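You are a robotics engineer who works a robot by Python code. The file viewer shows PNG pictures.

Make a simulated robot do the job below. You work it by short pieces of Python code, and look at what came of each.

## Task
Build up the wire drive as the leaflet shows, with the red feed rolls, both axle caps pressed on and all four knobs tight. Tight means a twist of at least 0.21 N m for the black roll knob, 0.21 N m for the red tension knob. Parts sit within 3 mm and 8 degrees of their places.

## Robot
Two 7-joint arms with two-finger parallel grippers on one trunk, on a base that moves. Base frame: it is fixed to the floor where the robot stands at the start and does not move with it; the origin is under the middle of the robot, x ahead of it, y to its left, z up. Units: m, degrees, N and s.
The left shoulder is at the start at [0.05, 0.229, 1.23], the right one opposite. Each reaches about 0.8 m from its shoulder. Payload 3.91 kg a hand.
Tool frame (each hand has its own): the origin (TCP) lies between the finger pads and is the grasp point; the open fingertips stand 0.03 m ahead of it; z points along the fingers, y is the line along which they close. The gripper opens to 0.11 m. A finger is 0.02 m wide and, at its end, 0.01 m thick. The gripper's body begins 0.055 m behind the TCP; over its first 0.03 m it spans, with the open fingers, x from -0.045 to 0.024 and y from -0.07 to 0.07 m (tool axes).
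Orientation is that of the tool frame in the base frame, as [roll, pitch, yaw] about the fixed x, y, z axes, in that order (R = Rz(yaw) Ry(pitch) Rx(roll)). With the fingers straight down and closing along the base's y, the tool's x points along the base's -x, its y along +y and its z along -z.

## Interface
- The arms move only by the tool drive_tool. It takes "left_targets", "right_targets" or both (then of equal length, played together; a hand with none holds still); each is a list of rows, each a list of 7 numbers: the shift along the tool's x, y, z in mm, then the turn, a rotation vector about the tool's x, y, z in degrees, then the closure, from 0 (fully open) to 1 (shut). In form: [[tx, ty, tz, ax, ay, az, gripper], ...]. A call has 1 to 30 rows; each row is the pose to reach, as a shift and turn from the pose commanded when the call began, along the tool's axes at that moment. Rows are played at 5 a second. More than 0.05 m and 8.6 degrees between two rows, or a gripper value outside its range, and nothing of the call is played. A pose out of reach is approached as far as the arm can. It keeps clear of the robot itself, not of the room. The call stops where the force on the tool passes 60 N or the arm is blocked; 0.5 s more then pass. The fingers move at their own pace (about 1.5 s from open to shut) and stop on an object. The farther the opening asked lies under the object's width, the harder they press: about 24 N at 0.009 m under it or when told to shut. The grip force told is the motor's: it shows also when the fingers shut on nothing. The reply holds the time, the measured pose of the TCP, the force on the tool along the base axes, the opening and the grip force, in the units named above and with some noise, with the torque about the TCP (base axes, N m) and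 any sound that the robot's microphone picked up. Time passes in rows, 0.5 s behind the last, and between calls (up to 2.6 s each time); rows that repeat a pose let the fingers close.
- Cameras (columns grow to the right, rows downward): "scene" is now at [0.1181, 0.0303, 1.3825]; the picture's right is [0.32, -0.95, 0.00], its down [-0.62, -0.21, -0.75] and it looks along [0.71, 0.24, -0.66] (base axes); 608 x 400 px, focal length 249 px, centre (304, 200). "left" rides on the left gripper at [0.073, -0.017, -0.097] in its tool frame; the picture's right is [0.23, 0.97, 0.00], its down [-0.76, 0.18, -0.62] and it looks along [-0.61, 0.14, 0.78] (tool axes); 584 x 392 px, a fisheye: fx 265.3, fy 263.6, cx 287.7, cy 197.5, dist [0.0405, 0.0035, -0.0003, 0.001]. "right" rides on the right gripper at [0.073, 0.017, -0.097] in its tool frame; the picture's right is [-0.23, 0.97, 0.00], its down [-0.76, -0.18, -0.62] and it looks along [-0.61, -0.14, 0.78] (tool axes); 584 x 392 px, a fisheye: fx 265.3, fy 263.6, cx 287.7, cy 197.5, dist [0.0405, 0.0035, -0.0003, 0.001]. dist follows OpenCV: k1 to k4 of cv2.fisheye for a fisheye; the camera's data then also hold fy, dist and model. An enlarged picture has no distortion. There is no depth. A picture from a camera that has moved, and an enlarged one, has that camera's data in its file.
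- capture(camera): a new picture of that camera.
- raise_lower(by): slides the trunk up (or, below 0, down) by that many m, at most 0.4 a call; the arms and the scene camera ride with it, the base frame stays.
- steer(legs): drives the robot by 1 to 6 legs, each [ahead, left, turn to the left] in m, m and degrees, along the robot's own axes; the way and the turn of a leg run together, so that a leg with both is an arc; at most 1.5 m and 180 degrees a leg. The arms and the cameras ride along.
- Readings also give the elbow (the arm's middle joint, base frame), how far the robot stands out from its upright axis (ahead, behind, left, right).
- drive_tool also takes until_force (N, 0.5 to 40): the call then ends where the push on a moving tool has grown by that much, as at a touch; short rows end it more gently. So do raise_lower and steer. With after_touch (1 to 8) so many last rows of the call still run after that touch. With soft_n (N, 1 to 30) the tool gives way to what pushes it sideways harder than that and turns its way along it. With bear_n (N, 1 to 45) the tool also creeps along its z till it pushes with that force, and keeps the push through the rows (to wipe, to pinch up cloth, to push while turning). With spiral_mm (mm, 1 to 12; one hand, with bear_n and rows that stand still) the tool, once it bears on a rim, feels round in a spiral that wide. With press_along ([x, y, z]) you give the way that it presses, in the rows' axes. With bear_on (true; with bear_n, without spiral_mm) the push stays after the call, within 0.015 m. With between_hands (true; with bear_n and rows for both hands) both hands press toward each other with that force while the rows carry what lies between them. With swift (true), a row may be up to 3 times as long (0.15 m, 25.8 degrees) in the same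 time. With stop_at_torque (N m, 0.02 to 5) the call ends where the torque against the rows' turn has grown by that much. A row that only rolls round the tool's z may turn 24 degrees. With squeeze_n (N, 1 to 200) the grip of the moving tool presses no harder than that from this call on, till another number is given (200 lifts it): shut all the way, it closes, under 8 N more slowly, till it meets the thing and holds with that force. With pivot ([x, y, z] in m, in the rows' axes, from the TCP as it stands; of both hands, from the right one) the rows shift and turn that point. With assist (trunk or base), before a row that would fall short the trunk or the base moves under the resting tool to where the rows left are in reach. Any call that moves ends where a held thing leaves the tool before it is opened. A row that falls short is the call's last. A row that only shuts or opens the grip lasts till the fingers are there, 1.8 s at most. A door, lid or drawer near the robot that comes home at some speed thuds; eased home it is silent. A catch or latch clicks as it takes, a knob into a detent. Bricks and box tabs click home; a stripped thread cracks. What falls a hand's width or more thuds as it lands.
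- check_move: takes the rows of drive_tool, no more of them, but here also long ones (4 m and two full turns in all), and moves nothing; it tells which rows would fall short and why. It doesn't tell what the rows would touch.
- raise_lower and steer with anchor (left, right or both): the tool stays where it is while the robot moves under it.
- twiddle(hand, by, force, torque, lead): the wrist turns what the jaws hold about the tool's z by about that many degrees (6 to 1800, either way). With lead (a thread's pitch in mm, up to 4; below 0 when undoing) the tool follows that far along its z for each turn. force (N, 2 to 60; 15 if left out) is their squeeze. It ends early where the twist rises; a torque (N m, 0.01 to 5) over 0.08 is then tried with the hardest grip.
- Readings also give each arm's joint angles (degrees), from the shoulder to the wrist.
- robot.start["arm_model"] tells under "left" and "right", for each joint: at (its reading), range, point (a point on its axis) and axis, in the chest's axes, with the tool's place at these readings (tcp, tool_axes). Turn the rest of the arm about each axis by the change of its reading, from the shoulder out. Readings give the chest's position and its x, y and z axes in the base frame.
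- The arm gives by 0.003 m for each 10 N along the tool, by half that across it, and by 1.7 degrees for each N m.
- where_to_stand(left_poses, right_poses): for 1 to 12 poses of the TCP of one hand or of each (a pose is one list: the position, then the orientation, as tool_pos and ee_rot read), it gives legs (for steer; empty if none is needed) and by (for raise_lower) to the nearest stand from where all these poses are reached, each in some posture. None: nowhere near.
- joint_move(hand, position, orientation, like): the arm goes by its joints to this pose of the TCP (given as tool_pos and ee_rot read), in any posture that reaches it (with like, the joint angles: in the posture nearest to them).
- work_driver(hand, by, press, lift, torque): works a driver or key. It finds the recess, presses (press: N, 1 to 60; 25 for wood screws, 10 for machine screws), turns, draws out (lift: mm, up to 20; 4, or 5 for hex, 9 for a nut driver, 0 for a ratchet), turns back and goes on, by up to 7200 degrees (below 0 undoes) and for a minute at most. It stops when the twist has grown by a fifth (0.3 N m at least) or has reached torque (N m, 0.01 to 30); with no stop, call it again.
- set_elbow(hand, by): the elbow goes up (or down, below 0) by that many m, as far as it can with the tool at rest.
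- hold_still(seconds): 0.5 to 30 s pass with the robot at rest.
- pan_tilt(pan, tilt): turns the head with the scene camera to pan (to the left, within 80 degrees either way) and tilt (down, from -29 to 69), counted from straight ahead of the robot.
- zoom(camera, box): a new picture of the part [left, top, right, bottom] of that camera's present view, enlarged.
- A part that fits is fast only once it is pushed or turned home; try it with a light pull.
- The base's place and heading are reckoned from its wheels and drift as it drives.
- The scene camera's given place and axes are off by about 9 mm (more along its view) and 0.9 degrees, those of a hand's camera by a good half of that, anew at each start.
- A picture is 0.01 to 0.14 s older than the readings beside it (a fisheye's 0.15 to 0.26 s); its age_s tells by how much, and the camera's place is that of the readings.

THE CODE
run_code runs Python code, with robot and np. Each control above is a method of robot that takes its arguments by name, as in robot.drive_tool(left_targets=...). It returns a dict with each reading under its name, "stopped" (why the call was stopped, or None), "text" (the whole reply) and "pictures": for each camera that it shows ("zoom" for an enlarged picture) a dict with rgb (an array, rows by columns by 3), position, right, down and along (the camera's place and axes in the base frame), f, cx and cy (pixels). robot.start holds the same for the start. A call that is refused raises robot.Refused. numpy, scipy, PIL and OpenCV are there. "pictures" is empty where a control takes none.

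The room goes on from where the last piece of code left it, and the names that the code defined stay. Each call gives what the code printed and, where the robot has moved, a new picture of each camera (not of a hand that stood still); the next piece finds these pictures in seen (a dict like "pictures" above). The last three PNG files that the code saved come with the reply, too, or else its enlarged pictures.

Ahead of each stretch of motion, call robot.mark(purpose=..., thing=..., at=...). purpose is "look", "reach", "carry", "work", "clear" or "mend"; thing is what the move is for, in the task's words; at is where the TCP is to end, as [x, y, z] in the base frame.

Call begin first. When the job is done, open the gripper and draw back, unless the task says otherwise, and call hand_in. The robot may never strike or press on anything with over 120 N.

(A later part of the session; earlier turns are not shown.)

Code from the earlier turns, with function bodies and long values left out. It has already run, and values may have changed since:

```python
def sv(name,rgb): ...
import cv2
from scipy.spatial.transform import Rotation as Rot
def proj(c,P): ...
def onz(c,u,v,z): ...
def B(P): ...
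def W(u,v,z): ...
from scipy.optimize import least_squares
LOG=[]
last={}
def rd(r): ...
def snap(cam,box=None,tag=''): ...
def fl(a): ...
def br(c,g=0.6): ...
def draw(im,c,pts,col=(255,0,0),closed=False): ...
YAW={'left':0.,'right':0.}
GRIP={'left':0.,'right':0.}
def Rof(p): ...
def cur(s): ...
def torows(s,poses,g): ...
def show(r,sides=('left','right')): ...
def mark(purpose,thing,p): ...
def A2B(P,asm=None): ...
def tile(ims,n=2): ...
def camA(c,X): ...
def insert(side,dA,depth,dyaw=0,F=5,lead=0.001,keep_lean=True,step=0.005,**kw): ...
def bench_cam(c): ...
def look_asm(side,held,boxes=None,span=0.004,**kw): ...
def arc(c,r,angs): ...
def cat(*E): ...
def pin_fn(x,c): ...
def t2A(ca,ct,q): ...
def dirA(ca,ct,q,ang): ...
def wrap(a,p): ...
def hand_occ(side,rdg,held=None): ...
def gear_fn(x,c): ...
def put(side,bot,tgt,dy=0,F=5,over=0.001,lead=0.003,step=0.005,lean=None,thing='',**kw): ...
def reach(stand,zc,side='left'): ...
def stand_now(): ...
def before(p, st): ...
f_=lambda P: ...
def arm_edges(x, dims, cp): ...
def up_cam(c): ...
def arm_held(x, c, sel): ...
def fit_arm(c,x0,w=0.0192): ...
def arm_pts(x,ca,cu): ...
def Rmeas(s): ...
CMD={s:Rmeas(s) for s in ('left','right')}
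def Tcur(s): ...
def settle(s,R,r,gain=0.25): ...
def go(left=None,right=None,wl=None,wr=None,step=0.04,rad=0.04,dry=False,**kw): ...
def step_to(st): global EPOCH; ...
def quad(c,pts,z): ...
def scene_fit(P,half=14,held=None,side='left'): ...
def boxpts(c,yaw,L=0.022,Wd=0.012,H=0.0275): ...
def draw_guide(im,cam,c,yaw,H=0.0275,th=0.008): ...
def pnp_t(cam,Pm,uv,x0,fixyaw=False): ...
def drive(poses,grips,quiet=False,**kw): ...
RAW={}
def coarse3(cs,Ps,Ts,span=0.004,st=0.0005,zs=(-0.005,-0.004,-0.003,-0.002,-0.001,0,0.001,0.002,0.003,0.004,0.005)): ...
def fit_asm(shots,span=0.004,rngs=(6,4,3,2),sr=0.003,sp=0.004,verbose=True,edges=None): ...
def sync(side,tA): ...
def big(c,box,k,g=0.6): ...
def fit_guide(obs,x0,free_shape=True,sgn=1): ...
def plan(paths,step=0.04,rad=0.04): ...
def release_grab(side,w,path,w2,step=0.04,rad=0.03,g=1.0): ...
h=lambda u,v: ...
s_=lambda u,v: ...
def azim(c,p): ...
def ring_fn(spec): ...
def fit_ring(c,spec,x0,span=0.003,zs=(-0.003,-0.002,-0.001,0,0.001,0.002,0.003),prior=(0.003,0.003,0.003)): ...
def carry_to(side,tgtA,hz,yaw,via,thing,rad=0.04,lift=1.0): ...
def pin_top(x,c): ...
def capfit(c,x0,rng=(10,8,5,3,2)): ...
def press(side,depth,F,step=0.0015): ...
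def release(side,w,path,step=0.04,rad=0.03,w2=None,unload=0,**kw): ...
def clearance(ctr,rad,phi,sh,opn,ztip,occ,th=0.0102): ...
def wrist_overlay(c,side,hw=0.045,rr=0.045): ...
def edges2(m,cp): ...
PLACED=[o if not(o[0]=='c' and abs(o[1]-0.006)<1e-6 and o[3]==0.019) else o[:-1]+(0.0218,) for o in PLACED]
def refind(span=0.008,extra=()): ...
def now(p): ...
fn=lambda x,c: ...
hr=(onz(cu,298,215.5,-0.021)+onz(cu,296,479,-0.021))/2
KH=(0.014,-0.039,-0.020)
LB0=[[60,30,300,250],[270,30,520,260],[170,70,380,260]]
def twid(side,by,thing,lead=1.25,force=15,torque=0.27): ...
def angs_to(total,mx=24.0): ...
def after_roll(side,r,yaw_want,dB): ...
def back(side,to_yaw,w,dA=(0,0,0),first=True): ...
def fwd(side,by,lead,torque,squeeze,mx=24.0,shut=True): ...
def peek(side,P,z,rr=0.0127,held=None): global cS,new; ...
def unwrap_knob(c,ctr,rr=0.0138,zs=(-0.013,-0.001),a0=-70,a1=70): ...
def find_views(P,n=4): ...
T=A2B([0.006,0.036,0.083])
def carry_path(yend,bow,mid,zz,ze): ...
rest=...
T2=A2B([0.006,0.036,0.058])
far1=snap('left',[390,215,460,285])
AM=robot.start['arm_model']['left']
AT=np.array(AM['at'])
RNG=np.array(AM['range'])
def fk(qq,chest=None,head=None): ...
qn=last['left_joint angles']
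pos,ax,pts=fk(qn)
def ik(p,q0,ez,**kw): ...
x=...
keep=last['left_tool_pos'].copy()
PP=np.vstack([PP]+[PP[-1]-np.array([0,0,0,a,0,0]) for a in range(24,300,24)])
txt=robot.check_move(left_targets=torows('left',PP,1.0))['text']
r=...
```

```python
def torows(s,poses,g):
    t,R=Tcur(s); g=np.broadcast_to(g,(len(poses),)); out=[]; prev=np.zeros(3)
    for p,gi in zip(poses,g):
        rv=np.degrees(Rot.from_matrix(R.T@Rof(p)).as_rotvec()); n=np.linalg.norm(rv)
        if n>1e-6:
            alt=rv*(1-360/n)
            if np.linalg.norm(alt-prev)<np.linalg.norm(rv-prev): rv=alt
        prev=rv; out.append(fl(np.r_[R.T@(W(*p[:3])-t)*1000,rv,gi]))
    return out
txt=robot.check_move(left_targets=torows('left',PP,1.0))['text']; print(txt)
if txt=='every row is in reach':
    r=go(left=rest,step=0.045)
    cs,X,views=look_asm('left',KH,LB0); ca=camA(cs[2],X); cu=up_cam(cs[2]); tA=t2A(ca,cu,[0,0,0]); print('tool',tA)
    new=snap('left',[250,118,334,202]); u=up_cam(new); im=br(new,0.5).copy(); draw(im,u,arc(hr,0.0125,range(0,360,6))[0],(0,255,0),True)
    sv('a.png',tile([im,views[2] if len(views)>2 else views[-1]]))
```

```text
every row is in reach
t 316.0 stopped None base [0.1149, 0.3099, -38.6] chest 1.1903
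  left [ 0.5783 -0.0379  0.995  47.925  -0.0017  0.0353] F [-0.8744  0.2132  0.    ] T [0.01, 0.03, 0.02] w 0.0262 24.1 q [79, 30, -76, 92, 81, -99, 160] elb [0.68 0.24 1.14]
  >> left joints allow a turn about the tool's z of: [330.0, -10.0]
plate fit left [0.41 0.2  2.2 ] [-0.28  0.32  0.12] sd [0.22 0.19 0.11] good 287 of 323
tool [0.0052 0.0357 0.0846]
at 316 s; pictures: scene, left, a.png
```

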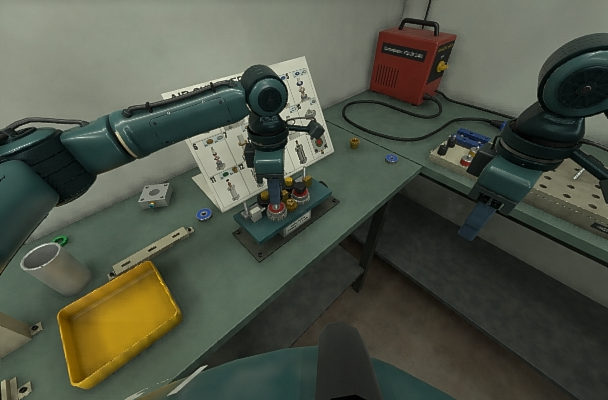

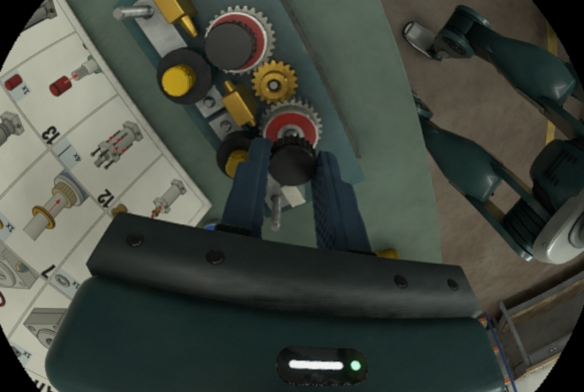

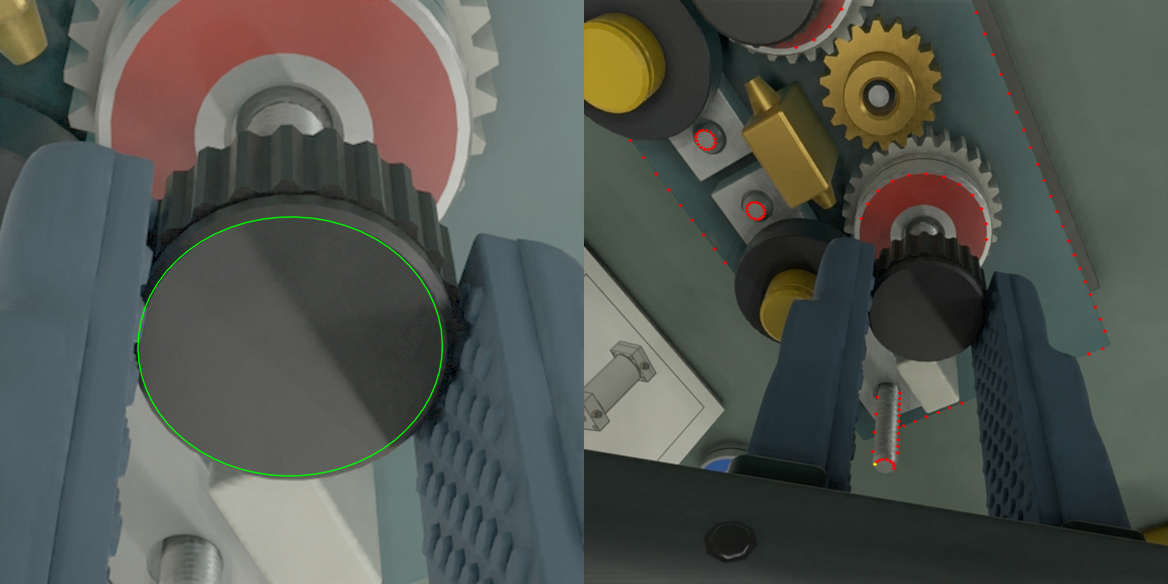

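```python
sync('left',tA)
r=put('left',np.array([0.0053,0.0357,tA[2]-0.039]),np.array([0.006,0.036,0.027]),dy=0,F=4,over=0.002,lead=0.003,step=0.0025,thing='black roll knob')
cs,X,views=look_asm('left',KH,LB0); ca=camA(cs[2],X); cu=up_cam(cs[2]); tA=t2A(ca,cu,[0,0,0]); print('tool',tA)
peek('left',(0.006,0.036),0.0477,held=KH)
```

```text
t 318.1 stopped stopped in row 8 (left hand): the force on the tool changed by as much as was asked; the commanded pose now lies on the row's line, as far along as the tool got base [0.1149, 0.3099, -38.6] chest 1.1902
  left [ 0.5795 -0.0378  0.9831 47.8688 -0.0215  0.0786] F [ 0.0899  1.2132 -0.3   ] T [0.03, -0.01, -0.01] w 0.0262 24.2 q [78, 30, -76, 92, 80, -98, 160] elb [0.67 0.24 1.14]
  >> left joints allow a turn about the tool's z of: [330.0, -10.0]
  >> stopped in row 8 (left hand): the force on the tool changed by as much as was asked; the commanded pose now lies on the row's line, as far along as the tool got
  down 13.5 mm; the seat is at 18.6
plate fit left [-0.24  0.42  1.33] [-0.19  0.03  0.08] sd [0.19 0.19 0.11] good 252 of 292
tool [0.0064 0.0361 0.0722]
plate fit scene [-2.36  0.94 -0.82] [-0.16 -0.37  0.07] sd [0.63 0.54 0.74] good 198 of 218
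at 318 s; pictures: scene, left, a.png
```

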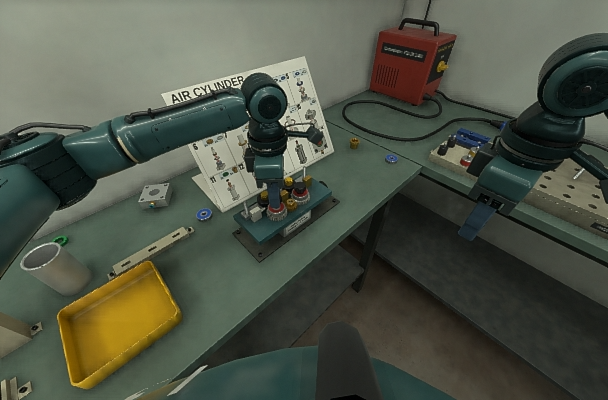

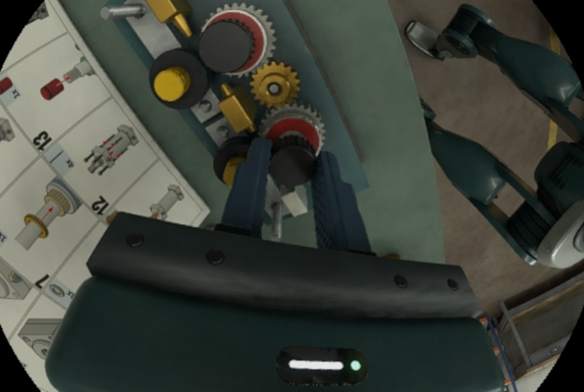

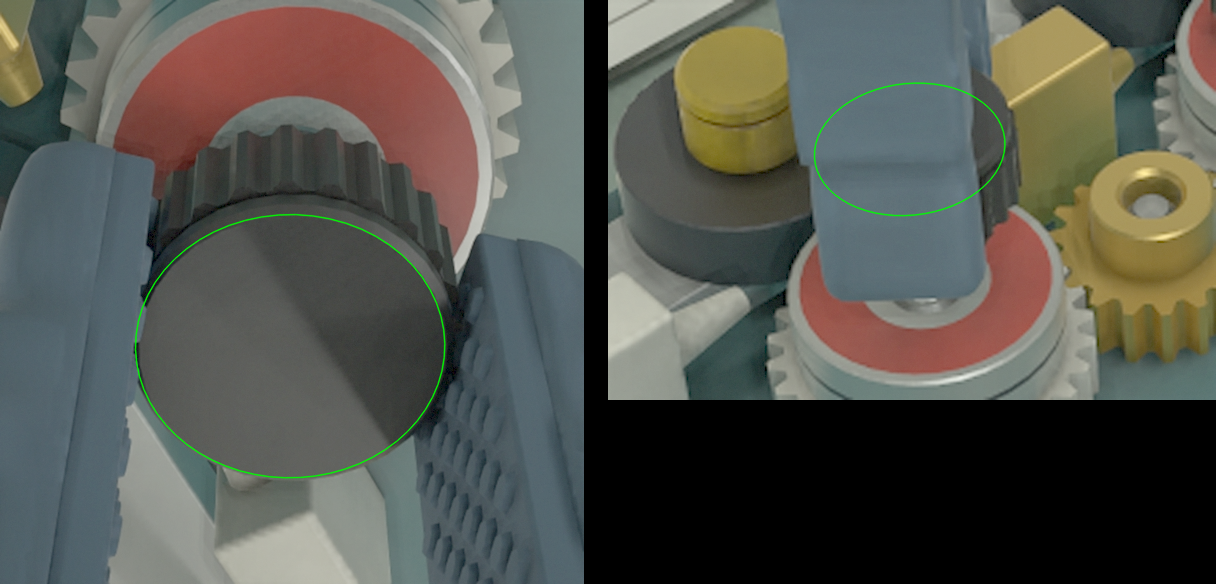

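```python
sync('left',tA)
mark("carry","black roll knob",cur('left')-np.array([0,0,0.006,0,0,0]))
r=insert('left',(0.0003,0.0011),0.009,F=4,lead=-0.0003,step=0.002)
cs,X,views=look_asm('left',KH,LB0); ca=camA(cs[2],X); cu=up_cam(cs[2]); tA=t2A(ca,cu,[0,0,0]); print('tool',tA)
peek('left',(0.006,0.036),0.0477,held=KH)
```

```text
t 319.9 stopped stopped in row 6 (left hand): the force on the tool changed by as much as was asked; the commanded pose now lies on the row's line, as far along as the tool got base [0.115, 0.3099, -38.6] chest 1.1902
  left [ 0.5796 -0.0384  0.9794 47.8267 -0.0363  0.1111] F [-0.4834 -0.2939  1.1   ] T [-0.03, 0.0, 0.0] w 0.0262 23.9 q [77, 30, -76, 92, 79, -97, 160] elb [0.68 0.25 1.14]
  >> left joints allow a turn about the tool's z of: [330.0, -10.0]
  >> stopped in row 6 (left hand): the force on the tool changed by as much as was asked; the commanded pose now lies on the row's line, as far along as the tool got
  went down 4.8 mm of 9.0
plate fit left [-0.43  1.96  0.2 ] [-0.28  0.04  0.05] sd [0.19 0.19 0.11] good 238 of 272
tool [0.0063 0.037  0.0672]
plate fit scene [-2.48  0.8  -0.82] [-0.15 -0.38  0.07] sd [0.62 0.58 0.73] good 197 of 212
at 320 s; pictures: scene, left, a.png
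```

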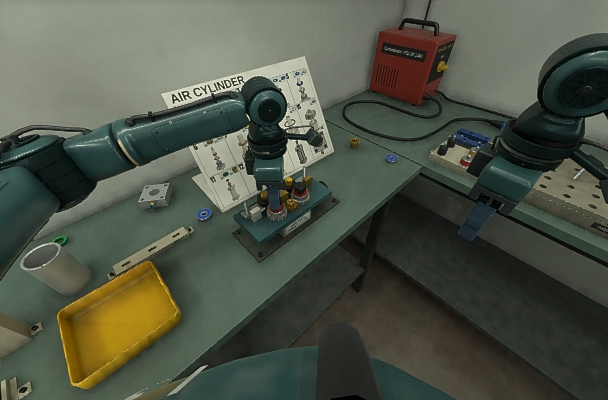

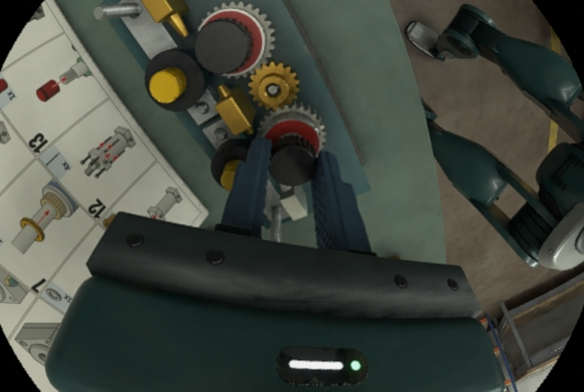

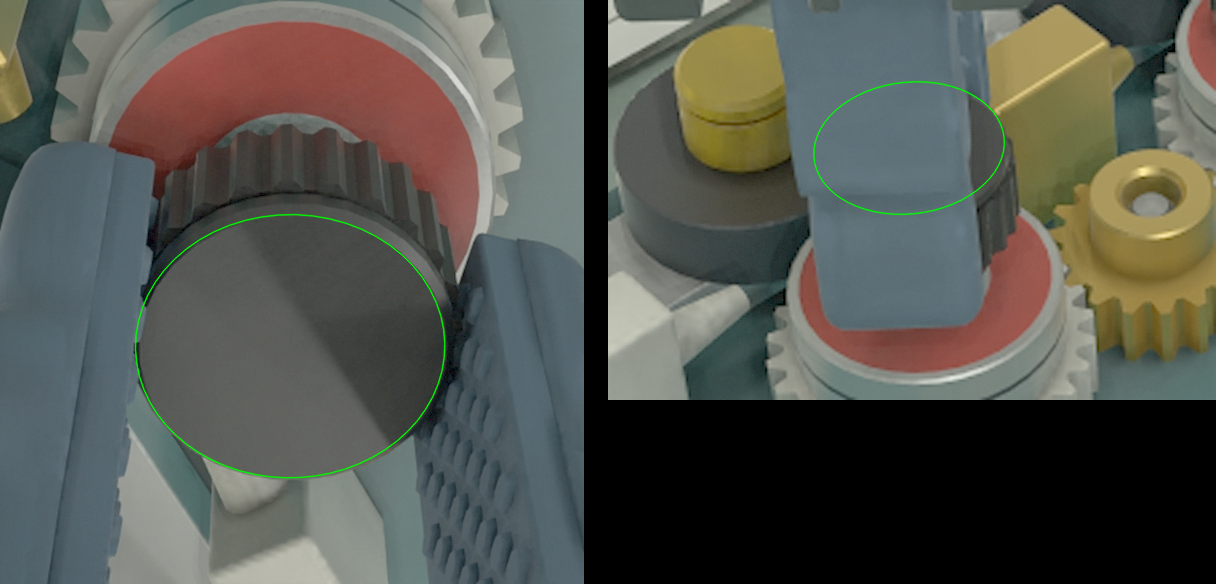

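```python
sync('left',tA)
def fwd(side,by,lead,torque,squeeze,mx=24.0,shut=True,**kw):
    c0=cur(side); j0=last[side+'_joint angles'][6]; A=angs_to(by,mx)
    rows=([[0,0,0,0,0,0,1.0]] if shut else [])+[fl([0,0,lead*a/360,0,0,a,1.0]) for a in A]
    keep=last[side+'_tool_pos'].copy(); r=rd(robot.drive_tool(**{side+'_targets':rows},stop_at_torque=torque,squeeze_n=squeeze,**kw)); RAW[side]=B(last[side+'_tool_pos'])
    GRIP[side]=1.0; CMD[side]=Rmeas(side); YAW[side]=c0[3]-(j0-last[side+'_joint angles'][6]); y=cur(side)[3]
    if r['stopped'] is None: y=c0[3]-by
    CMD[side]=Rof([0,0,0,y,0,0]); YAW[side]=y; last[side+'_tool_pos']=keep-np.array([0,0,lead*1e-3*(c0[3]-y)/360]); show(r,[side]); print('  turned',round(c0[3]-y,1),'raw',RAW[side]); TURNED.append(c0[3]-y); return r
TURNED=[]
mark("work","black roll knob",cur('left')-np.array([0,0,0.005,0,0,0]))
r=fwd('left',cur('left')[3]+270,1.25,0.12,12,shut=False,pivot=[0.0006,0,0.02])
if not r['stopped']:
    r=back('left',46,0.034,dA=(-0.0001,-0.0006,0.001))
    r=fwd('left',316,1.25,0.12,12)
peek('left',(0.006,0.036),0.0477-0.0022,held=KH)
```

```text
t 323.2 stopped None base [0.1149, 0.3099, -38.6] chest 1.186
  left [   0.5791   -0.0369    0.9781 -270.       -0.        0.    ] F [-1.8817  2.4144 -0.1   ] T [0.04, 0.06, 0.03] w 0.0263 12.4 q [86, 31, -87, 92, 86, -91, -157] elb [0.68 0.24 1.16]
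  >> left joints allow a turn about the tool's z of: [10.0, -330.0]
  turned 317.8 raw [ 0.5792 -0.0361  0.9782]
t 327.4 stopped None base [0.1149, 0.3099, -38.6] chest 1.1901
  left [ 0.579  -0.0375  0.9791 46.     -0.      0.    ] F [-0.493   1.3553  0.7   ] T [0.0, -0.02, 0.0] w 0.0343 0.1 q [77, 30, -76, 92, 79, -98, 158] elb [0.67 0.24 1.13]
  >> left joints allow a turn about the tool's z of: [330.0, -10.0]
t 331.5 stopped None base [0.1149, 0.3099, -38.6] chest 1.1883
  left [   0.579    -0.0375    0.978  -270.       -0.        0.    ] F [-1.5071  0.5733 -0.1   ] T [-0.01, 0.0, 0.01] w 0.0272 11.7 q [85, 31, -87, 92, 86, -91, -157] elb [0.68 0.25 1.17]
  >> left joints allow a turn about the tool's z of: [10.0, -330.0]
  turned 316.0 raw [ 0.5791 -0.037   0.9776]
plate fit scene [-2.47  1.08 -0.96] [-0.18 -0.39  0.07] sd [0.83 0.63 0.82] good 170 of 183
at 332 s; pictures: scene, left, a.png
```

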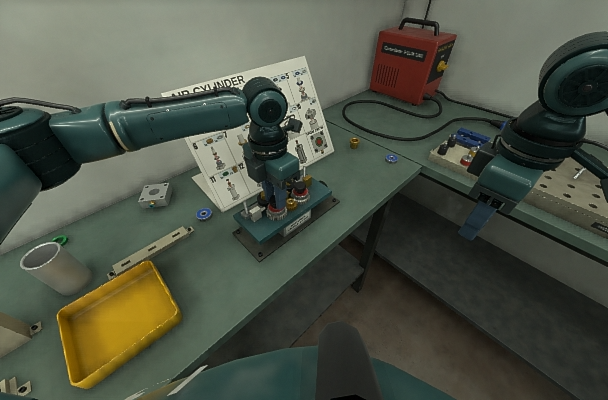

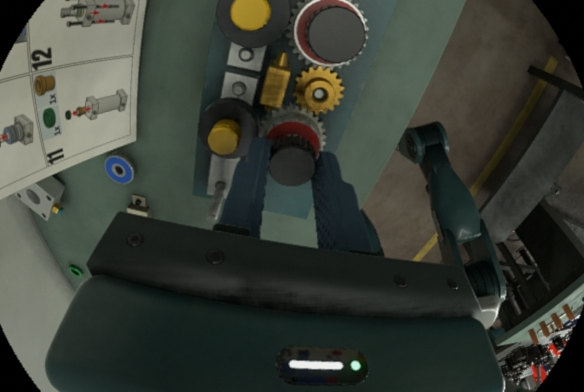

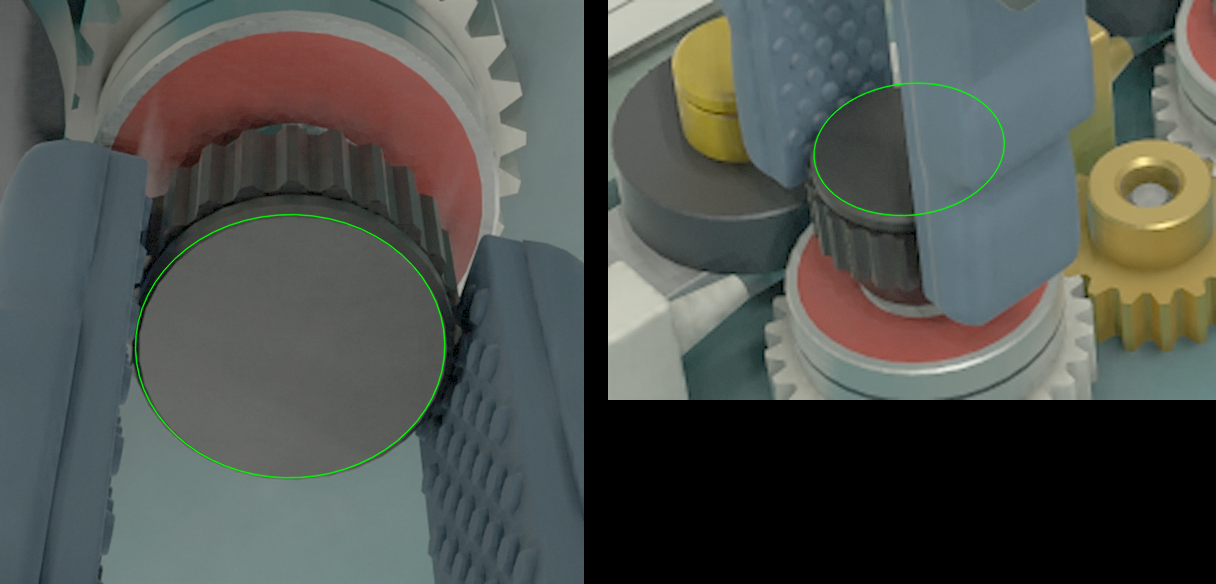

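```python
for k in range(2):
    r=back('left',46,0.034,dA=(-0.0002,0.0001,0) if k==0 else (0,0,0))
    r=fwd('left',316,1.4,0.12,12)
    if r['stopped']: break
peek('left',(0.006,0.036),0.0425,held=KH); print(sum(TURNED))
```

```text
t 335.8 stopped None base [0.1149, 0.3099, -38.6] chest 1.187
  left [ 0.5788 -0.0374  0.978  46.     -0.      0.    ] F [1.3316 0.3959 0.2   ] T [-0.02, 0.01, 0.03] w 0.0344 0.1 q [78, 30, -77, 92, 80, -97, 158] elb [0.67 0.25 1.13]
  >> left joints allow a turn about the tool's z of: [330.0, -10.0]
t 339.9 stopped None base [0.1149, 0.3099, -38.6] chest 1.1945
  left [   0.5788   -0.0374    0.9768 -270.       -0.        0.    ] F [-2.0639  0.4002  0.3   ] T [0.01, 0.03, 0.0] w 0.0271 11.5 q [83, 31, -86, 92, 85, -91, -157] elb [0.68 0.25 1.16]
  >> left joints allow a turn about the tool's z of: [10.0, -330.0]
  turned 316.0 raw [ 0.5794 -0.0375  0.9768]
t 343.8 stopped None base [0.1149, 0.3099, -38.6] chest 1.1955
  left [ 0.5788 -0.0374  0.9768 46.     -0.      0.    ] F [ 0.0711  0.2915 -0.1   ] T [0.0, 0.01, 0.03] w 0.0342 0.1 q [73, 30, -72, 92, 76, -100, 158] elb [0.67 0.25 1.12]
  >> left joints allow a turn about the tool's z of: [330.0, -20.0]
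t 347.8 stopped None base [0.1149, 0.3099, -38.6] chest 1.1919
  left [   0.5788   -0.0374    0.9756 -270.       -0.        0.    ] F [-2.0001  1.9286  2.4   ] T [0.0, 0.14, 0.0] w 0.027 11.5 q [83, 31, -86, 92, 84, -91, -157] elb [0.68 0.25 1.16]
  >> left joints allow a turn about the tool's z of: [10.0, -330.0]
  turned 316.0 raw [ 0.5786 -0.0371  0.976 ]
plate fit scene [-2.38  0.75 -0.86] [-0.16 -0.37  0.07] sd [0.86 0.71 0.88] good 169 of 183
1265.8266512497094
at 348 s; pictures: scene, a.png
```

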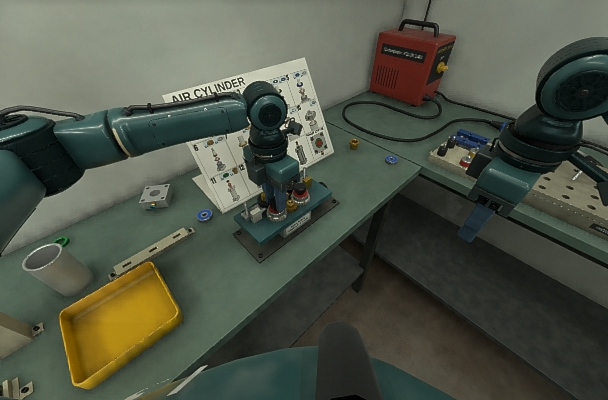

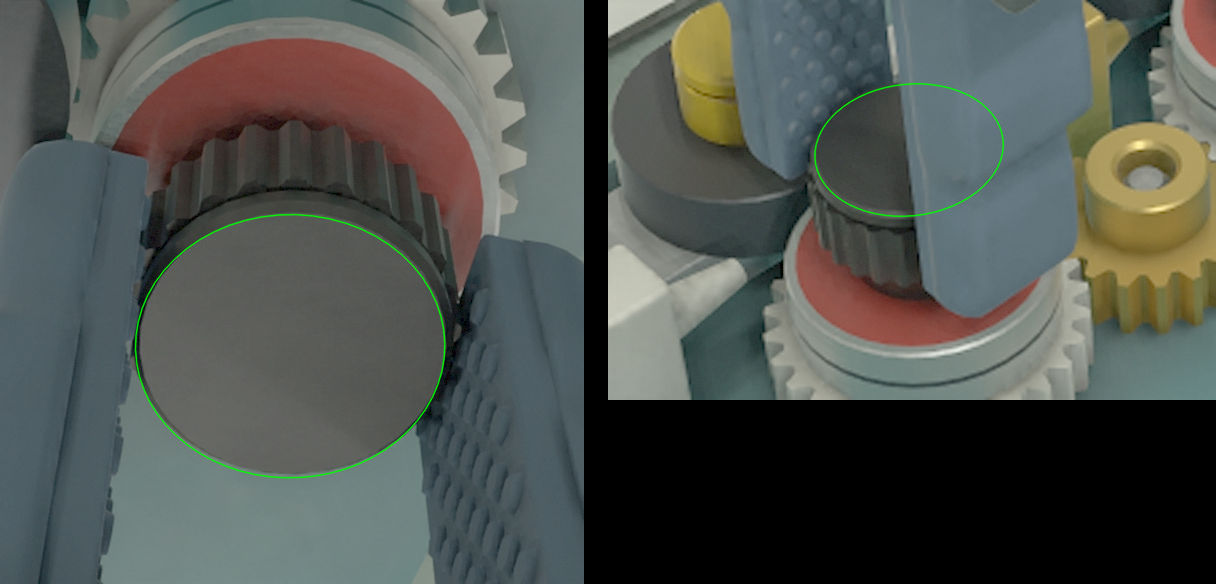

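```python
r=back('left',46,0.034,dA=(-0.0002,0.0002,-0.001))
r=fwd('left',275,1.4,0.2,200,mx=10)
peek('left',(0.006,0.036),0.042,held=KH); print(sum(TURNED)); p1=new
```

```text
t 351.9 stopped None base [0.1149, 0.3099, -38.6] chest 1.1956
  left [ 0.5786 -0.0372  0.9746 46.     -0.      0.    ] F [-0.9029  0.9406 -0.1   ] T [0.01, 0.02, 0.04] w 0.0339 0.0 q [73, 30, -72, 92, 75, -100, 158] elb [0.67 0.25 1.12]
  >> left joints allow a turn about the tool's z of: [330.0, -20.0]
t 358.9 stopped stopped in row 22 (left hand): the torque grew by the amount asked; the commanded pose is now the measured one base [0.115, 0.3099, -38.6] chest 1.1959
  left [   0.5786   -0.0372    0.9738 -149.0998   -0.        0.    ] F [-0.3437  0.7013 -0.7   ] T [-0.01, 0.02, -0.13] w 0.0261 23.9 q [79, 31, -81, 92, 81, -93, -37] elb [0.68 0.25 1.15]
  >> left joints allow a turn about the tool's z of: [130.0, -210.0]
  >> stopped in row 22 (left hand): the torque grew by the amount asked; the commanded pose is now the measured one
  turned 195.1 raw [ 0.5792 -0.0379  0.9739]
plate fit scene [-1.75  0.26  0.44] [-0.09 -0.24  0.1 ] sd [0.68 0.61 0.83] good 186 of 199
1460.9264767165625
at 359 s; pictures: scene, left, a.png
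```

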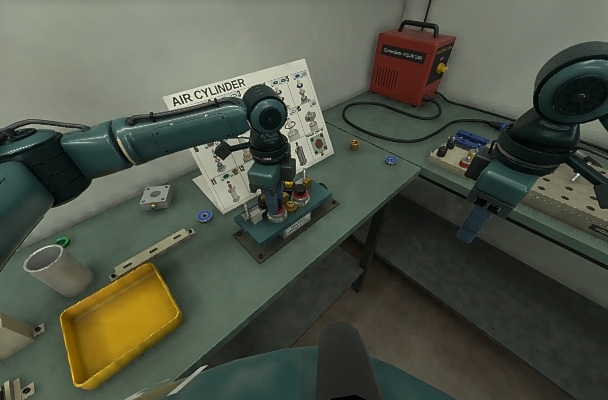

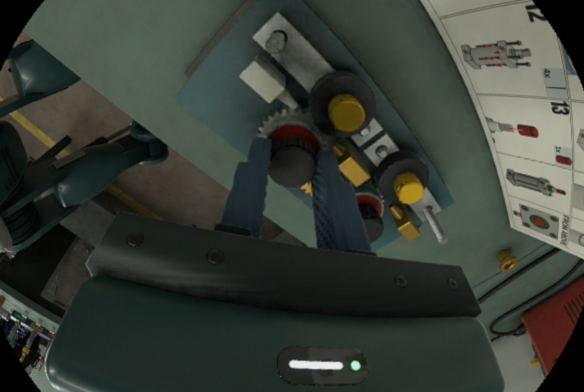

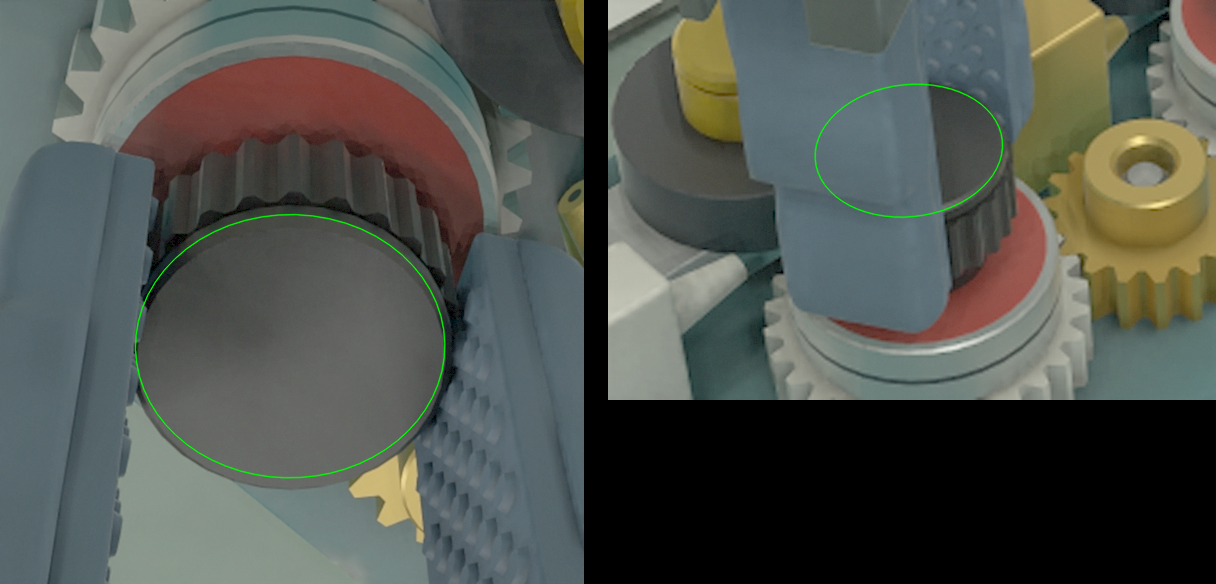

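```python
def finish(side,by,thing,torque=0.33,lead=1.4):
    y0=cur(side)[3]; j0=last[side+'_joint angles'][6]
    r=twid(side,by,thing,lead=lead,force=24,torque=torque)
    YAW[side]=y0-(j0-last[side+'_joint angles'][6]); YAW[side]=cur(side)[3]; print('yaw',y0,'->',YAW[side]); return r
r=finish('left',75,'black roll knob')
p3=snap('left',[250,118,334,202])
ims=[]
for c in (p1,p3):
    I=unwrap_knob(c,hr+[0,0,0.0015]); im=np.clip(255*(I/90.)**0.7,0,255).astype(np.uint8); ims.append(cv2.resize(im,None,fx=2,fy=1.5))
sv('a.png',np.vstack(ims))
```

```text
t 371.9 stopped the twist at the wrist rose to the torque asked for base [0.1149, 0.3099, -38.6] chest 1.1959
  left [   0.5791   -0.038     0.974  -158.       -0.2782   -0.1124] F [-0.1943  0.0474 -1.1   ] T [0.0, -0.02, 0.0] w 0.0413 0.0 q [78, 31, -79, 92, 80, -94, -46] elb [0.67 0.25 1.14]
  >> fingers rolled: 36.0
  >> strokes: 2
  >> stopped: the twist at the wrist rose to the torque asked for
yaw -149.09982546685328 -> -158.0
at 372 s; pictures: scene, left, a.png
```

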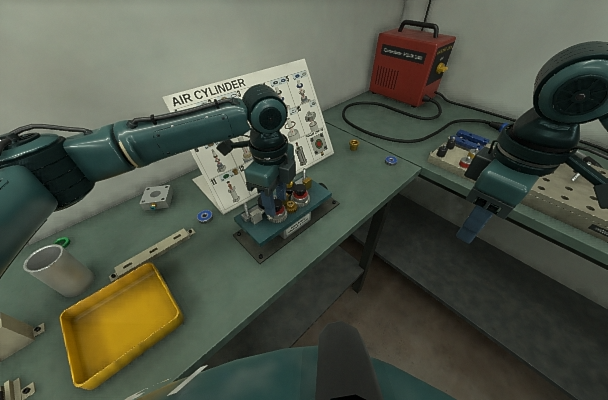

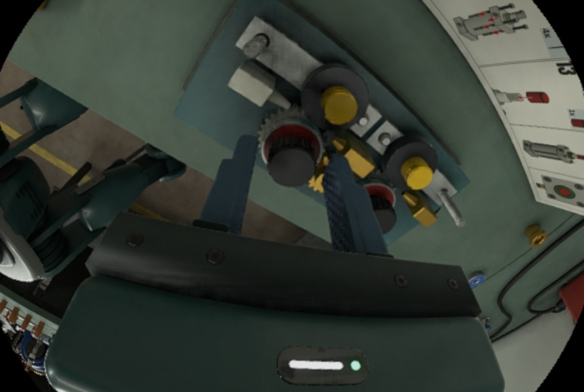

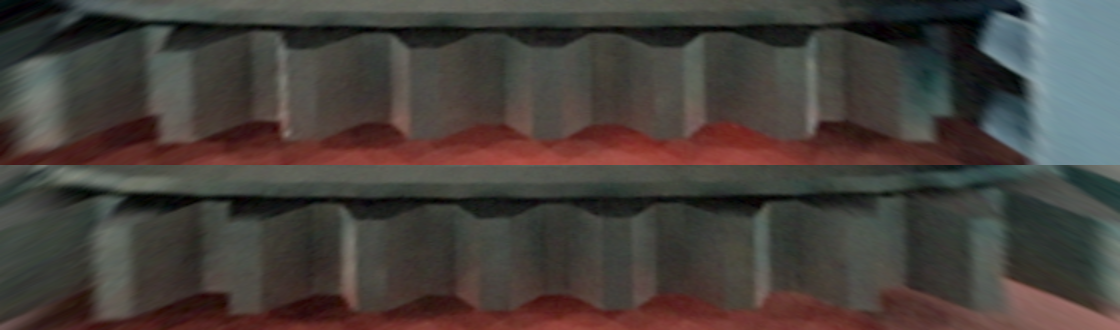

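```python
PLACED.append(('c',0.006,0.036,0.014,0.022,0.042))
cs,X,views=look_asm('left',None,LB0); ca=camA(cs[2],X); cu=up_cam(cs[2]); tA=t2A(ca,cu,[0,0,0]); print('tool',tA); sync('left',tA)
for nm,P in (('s1',(0.551,0.873,0.862)),('s2',(0.940,0.681,0.862))):
    V=find_views(W(*P)); print(nm)
    for v in V[:9]: print('  ',v)
    ims=[]
    for v in V[:6]:
        c=LOG[v[1]]; im=br(c).copy(); cv2.circle(im,tuple(int(x) for x in v[4]),3,(255,0,0),1); cv2.putText(im,str(v[1]),(5,20),0,0.7,(255,255,0),2); ims.append(im)
    sv(nm+'.png',tile(ims,3))
```

```text
plate fit left [-0.99  0.21  0.11] [-0.09 -0.22  0.05] sd [0.15 0.13 0.11] good 256 of 282
tool [0.0057 0.0358 0.0619]
s1
   (np.float64(5775.125741519063), 228, 'left', 2, array([333., 294.]))
   (np.float64(1298.3984374103331), 9, 'left', 0, array([368., 285.]))
   (np.float64(998.0073340444291), 225, 'left', 2, array([531., 153.]))
   (np.float64(981.3011582378433), 13, 'scene', 0, array([158., 127.]))
   (np.float64(739.6235390985777), 106, 'left', 2, array([349., 348.]))
   (np.float64(725.4052677369784), 104, 'left', 2, array([516.,  45.]))
   (np.float64(446.83500511734513), 4, 'left', 0, array([433., 192.]))
   (np.float64(243.0661538909797), 60, 'right', 1, array([376., 360.]))
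   (np.float64(233.0508421165258), 6, 'scene', 0, array([240., 205.]))
s2
   (np.float64(3058.66281384511), 122, 'left', 2, array([359., 335.]))
   (np.float64(2806.794401183294), 337, 'left', 4, array([333., 321.]))
   (np.float64(2549.352114534858), 42, 'left', 1, array([201., 374.]))
   (np.float64(1230.048877539954), 121, 'left', 2, array([500., 209.]))
   (np.float64(996.1569973117705), 117, 'left', 2, array([457., 159.]))
   (np.float64(995.416877698687), 10, 'scene', 0, array([164.,  68.]))
   (np.float64(964.4049619705734), 238, 'left', 2, array([330., 262.]))
   (np.float64(896.1741139161152), 13, 'scene', 0, array([557.,  60.]))
   (np.float64(864.3623851532965), 119, 'left', 2, array([258., 455.]))
at 372 s; pictures: s1.png, s2.png
```

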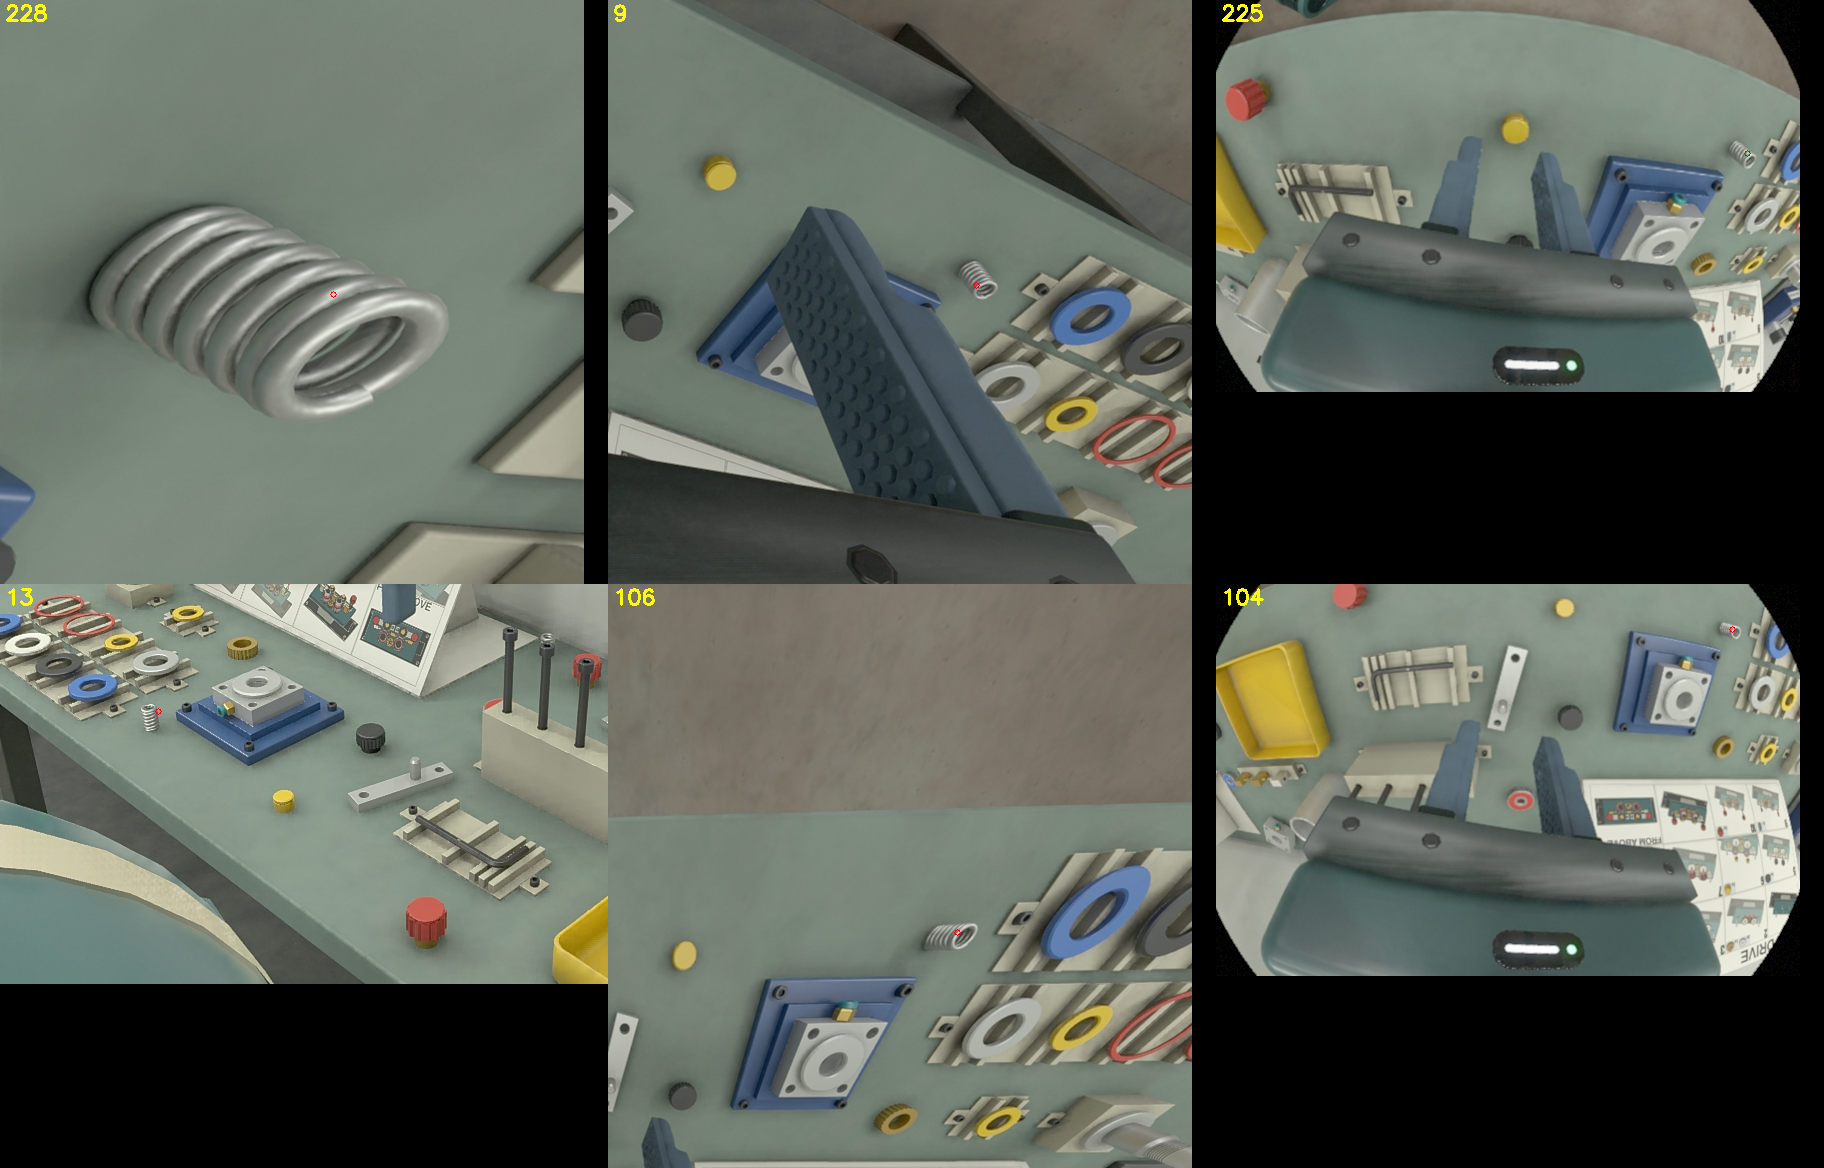

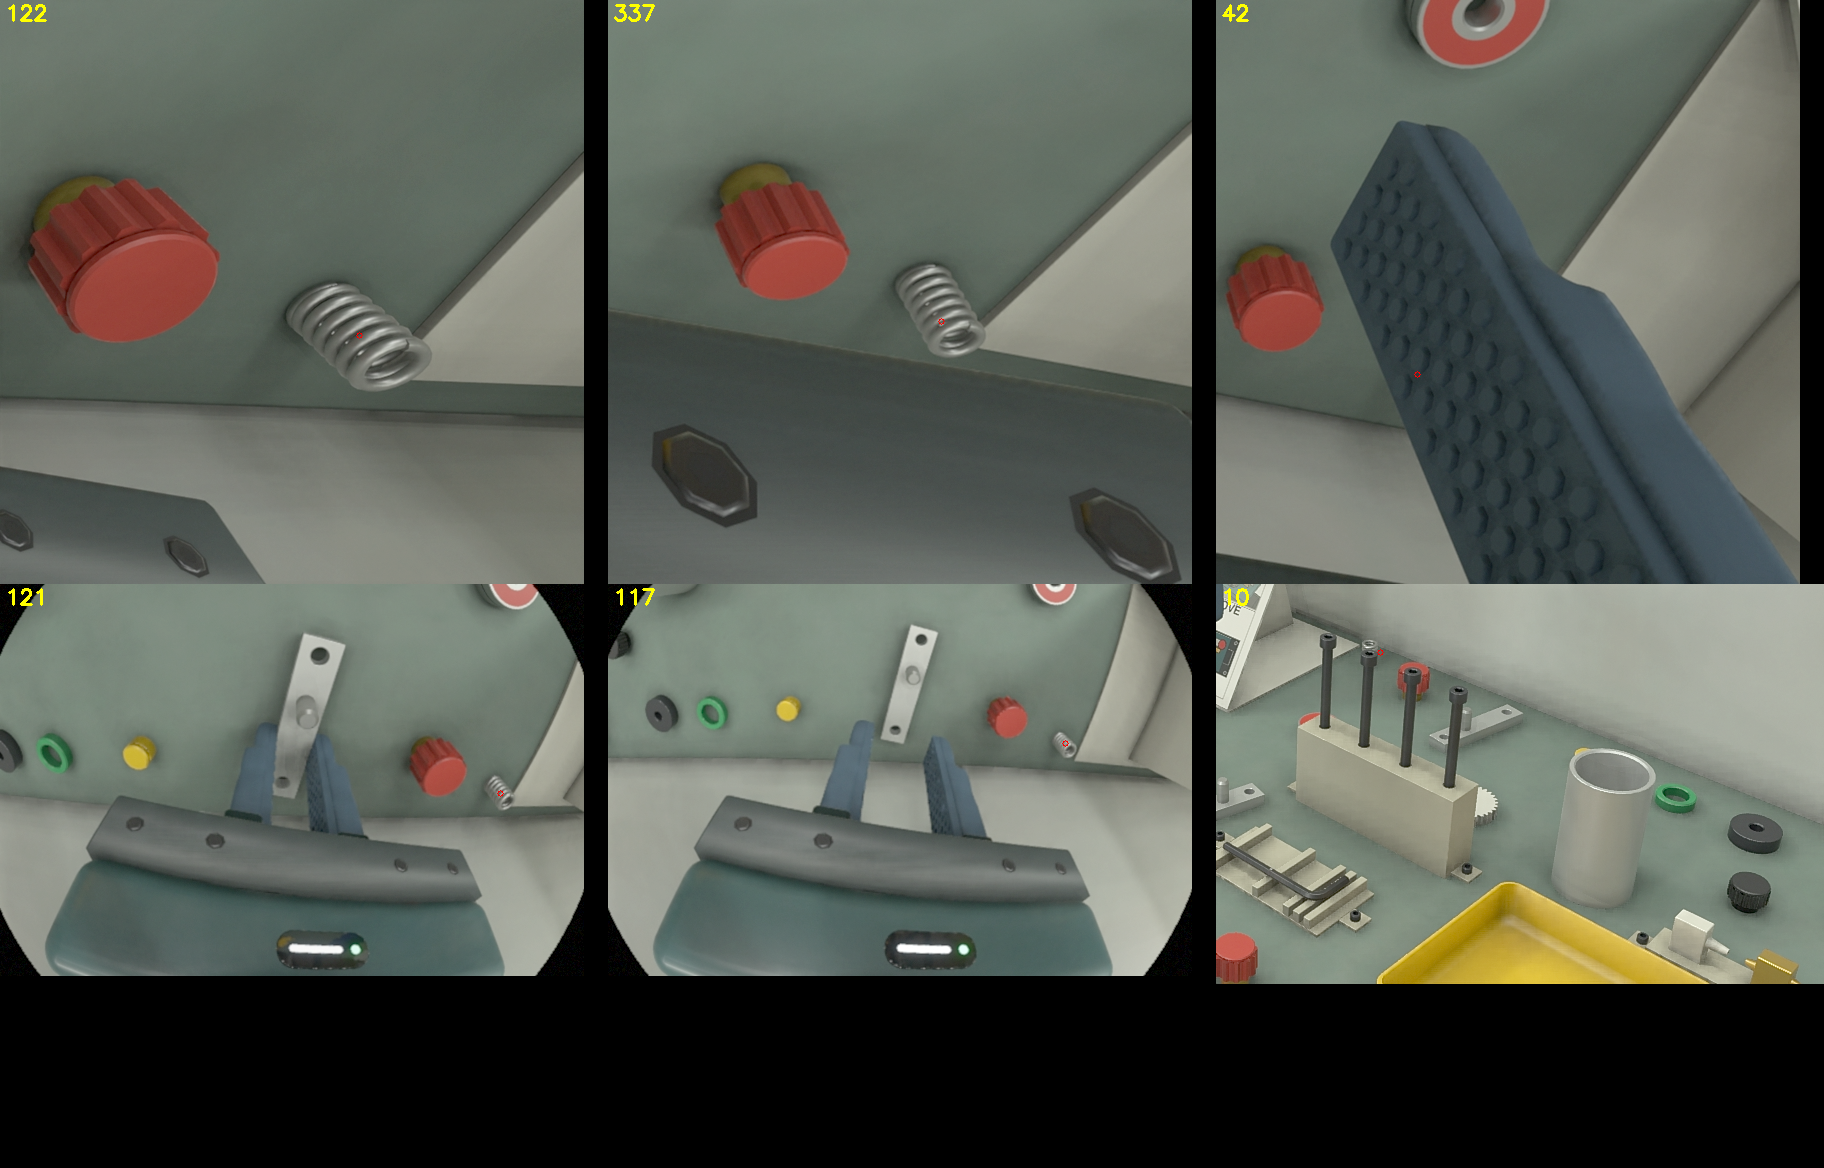

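```python
def sil_fit(c,pts,model,x0,prior=None):
    """pts: silhouette pixels; model(x)-> list of (centre,r) horizontal circles; fit so that pts lie on the hull of the projected circles"""
    def res(x):
        P=np.vstack([arc(ctr,rr,np.arange(0,360,3))[0] for ctr,rr in model(x)]); uv=proj(c,P); h=cv2.convexHull((uv*64).astype(np.float32))
        r=[cv2.pointPolygonTest(h,(float(u*64),float(v*64)),True)/64 for u,v in pts]
        return np.r_[r,[] if prior is None else (x-np.array(x0))/np.array(prior)]
    s=least_squares(lambda y:res(np.array(x0)+y*1e-3),np.zeros(len(x0)),diff_step=None,x_scale=1.0,jac=lambda y:np.array([(res(np.array(x0)+(y+0.05*e)*1e-3)-res(np.array(x0)+(y-0.05*e)*1e-3))/0.1 for e in np.eye(len(x0))]).T)
    return np.array(x0)+s.x*1e-3,np.abs(s.fun[:len(pts)]).mean()
def spring_circles(b,R,H,wr=0.0011,ax=np.array([0,0,1.])):
    return [(np.array(b)+ax*z,R-wr+wr*np.cos(t)) for t in np.radians([0,45,90]) for z in (wr-wr*np.sin(t),H-wr+wr*np.sin(t))]
c=bench_cam(LOG[228]); pts=[(90,295),(120,238),(170,210),(215,205),(245,212),(448,322),(432,360),(385,402),(335,418),(295,419),(270,410),(100,327),(430,295)]
x,e=sil_fit(c,pts,lambda x:spring_circles([x[0],x[1],0.85],x[2],x[3]),[0.551,0.873,0.007,0.023]); print('s1',x,e); S1=x
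im1=br(c).copy()
for ctr,rr in spring_circles([x[0],x[1],0.85],x[2],x[3])[:2]: draw(im1,c,arc(ctr,rr,range(0,360,6))[0],(0,255,0),True)
draw(im1,c,arc([x[0],x[1],0.85+x[3]-0.0011],0.0048,range(0,360,6))[0],(255,0,255),True)
c=bench_cam(LOG[337]); pts=[(287,285),(295,272),(315,264),(335,267),(377,335),(370,348),(350,356),(330,354),(320,345),(372,320)]
x,e=sil_fit(c,pts,lambda x:spring_circles([x[0],x[1],0.85],x[2],x[3]),[0.937,0.686,0.007,0.023]); print('s2',x,e,now((0.940,0.681))); S2=x
im2=br(c).copy()
for ctr,rr in spring_circles([x[0],x[1],0.85],x[2],x[3])[:2]: draw(im2,c,arc(ctr,rr,range(0,360,6))[0],(0,255,0),True)
print('leaflet base edge',onz(c,584,122,0.852),onz(c,380,318,0.852),'back edge',onz(c,400,352,0.852),onz(c,584,385,0.852))
c=bench_cam(LOG[122]); print('wall',onz(c,10,397,0.85),onz(c,300,405,0.85),onz(c,580,413,0.85),'spring in 122', sil_fit(c,[(287,315),(297,293),(325,282),(345,285),(431,355),(422,375),(395,388),(370,389),(350,378),(292,330)],lambda x:spring_circles([x[0],x[1],0.85],x[2],x[3]),[0.94,0.681,0.007,0.023]))
c=bench_cam(LOG[117]); print('strut',onz(c,532,172,0.852),onz(c,545,110,0.852),onz(c,570,20,0.852))
sv('a.png',tile([im1,im2,br(LOG[117]),br(LOG[238])]))
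```

```text
s1 [0.5493 0.8713 0.0076 0.0248] 2.0913245734809838
s2 [0.936  0.6832 0.0078 0.0237] 0.6482938828416203 [0.9365 0.6789]
leaflet base edge [0.8564 0.7131 0.852 ] [0.9464 0.7126 0.852 ] back edge [0.9601 0.7295 0.852 ] [0.9613 0.7983 0.852 ]
wall [0.9781 0.6145 0.85  ] [0.9784 0.6992 0.85  ] [0.9789 0.7813 0.85  ] spring in 122 (array([0.9404, 0.6809, 0.0072, 0.0251]), np.float64(1.440058925627594))
strut [0.9507 0.814  0.852 ] [0.8744 0.7856 0.852 ] [0.7788 0.7789 0.852 ]
at 372 s; pictures: a.png
```

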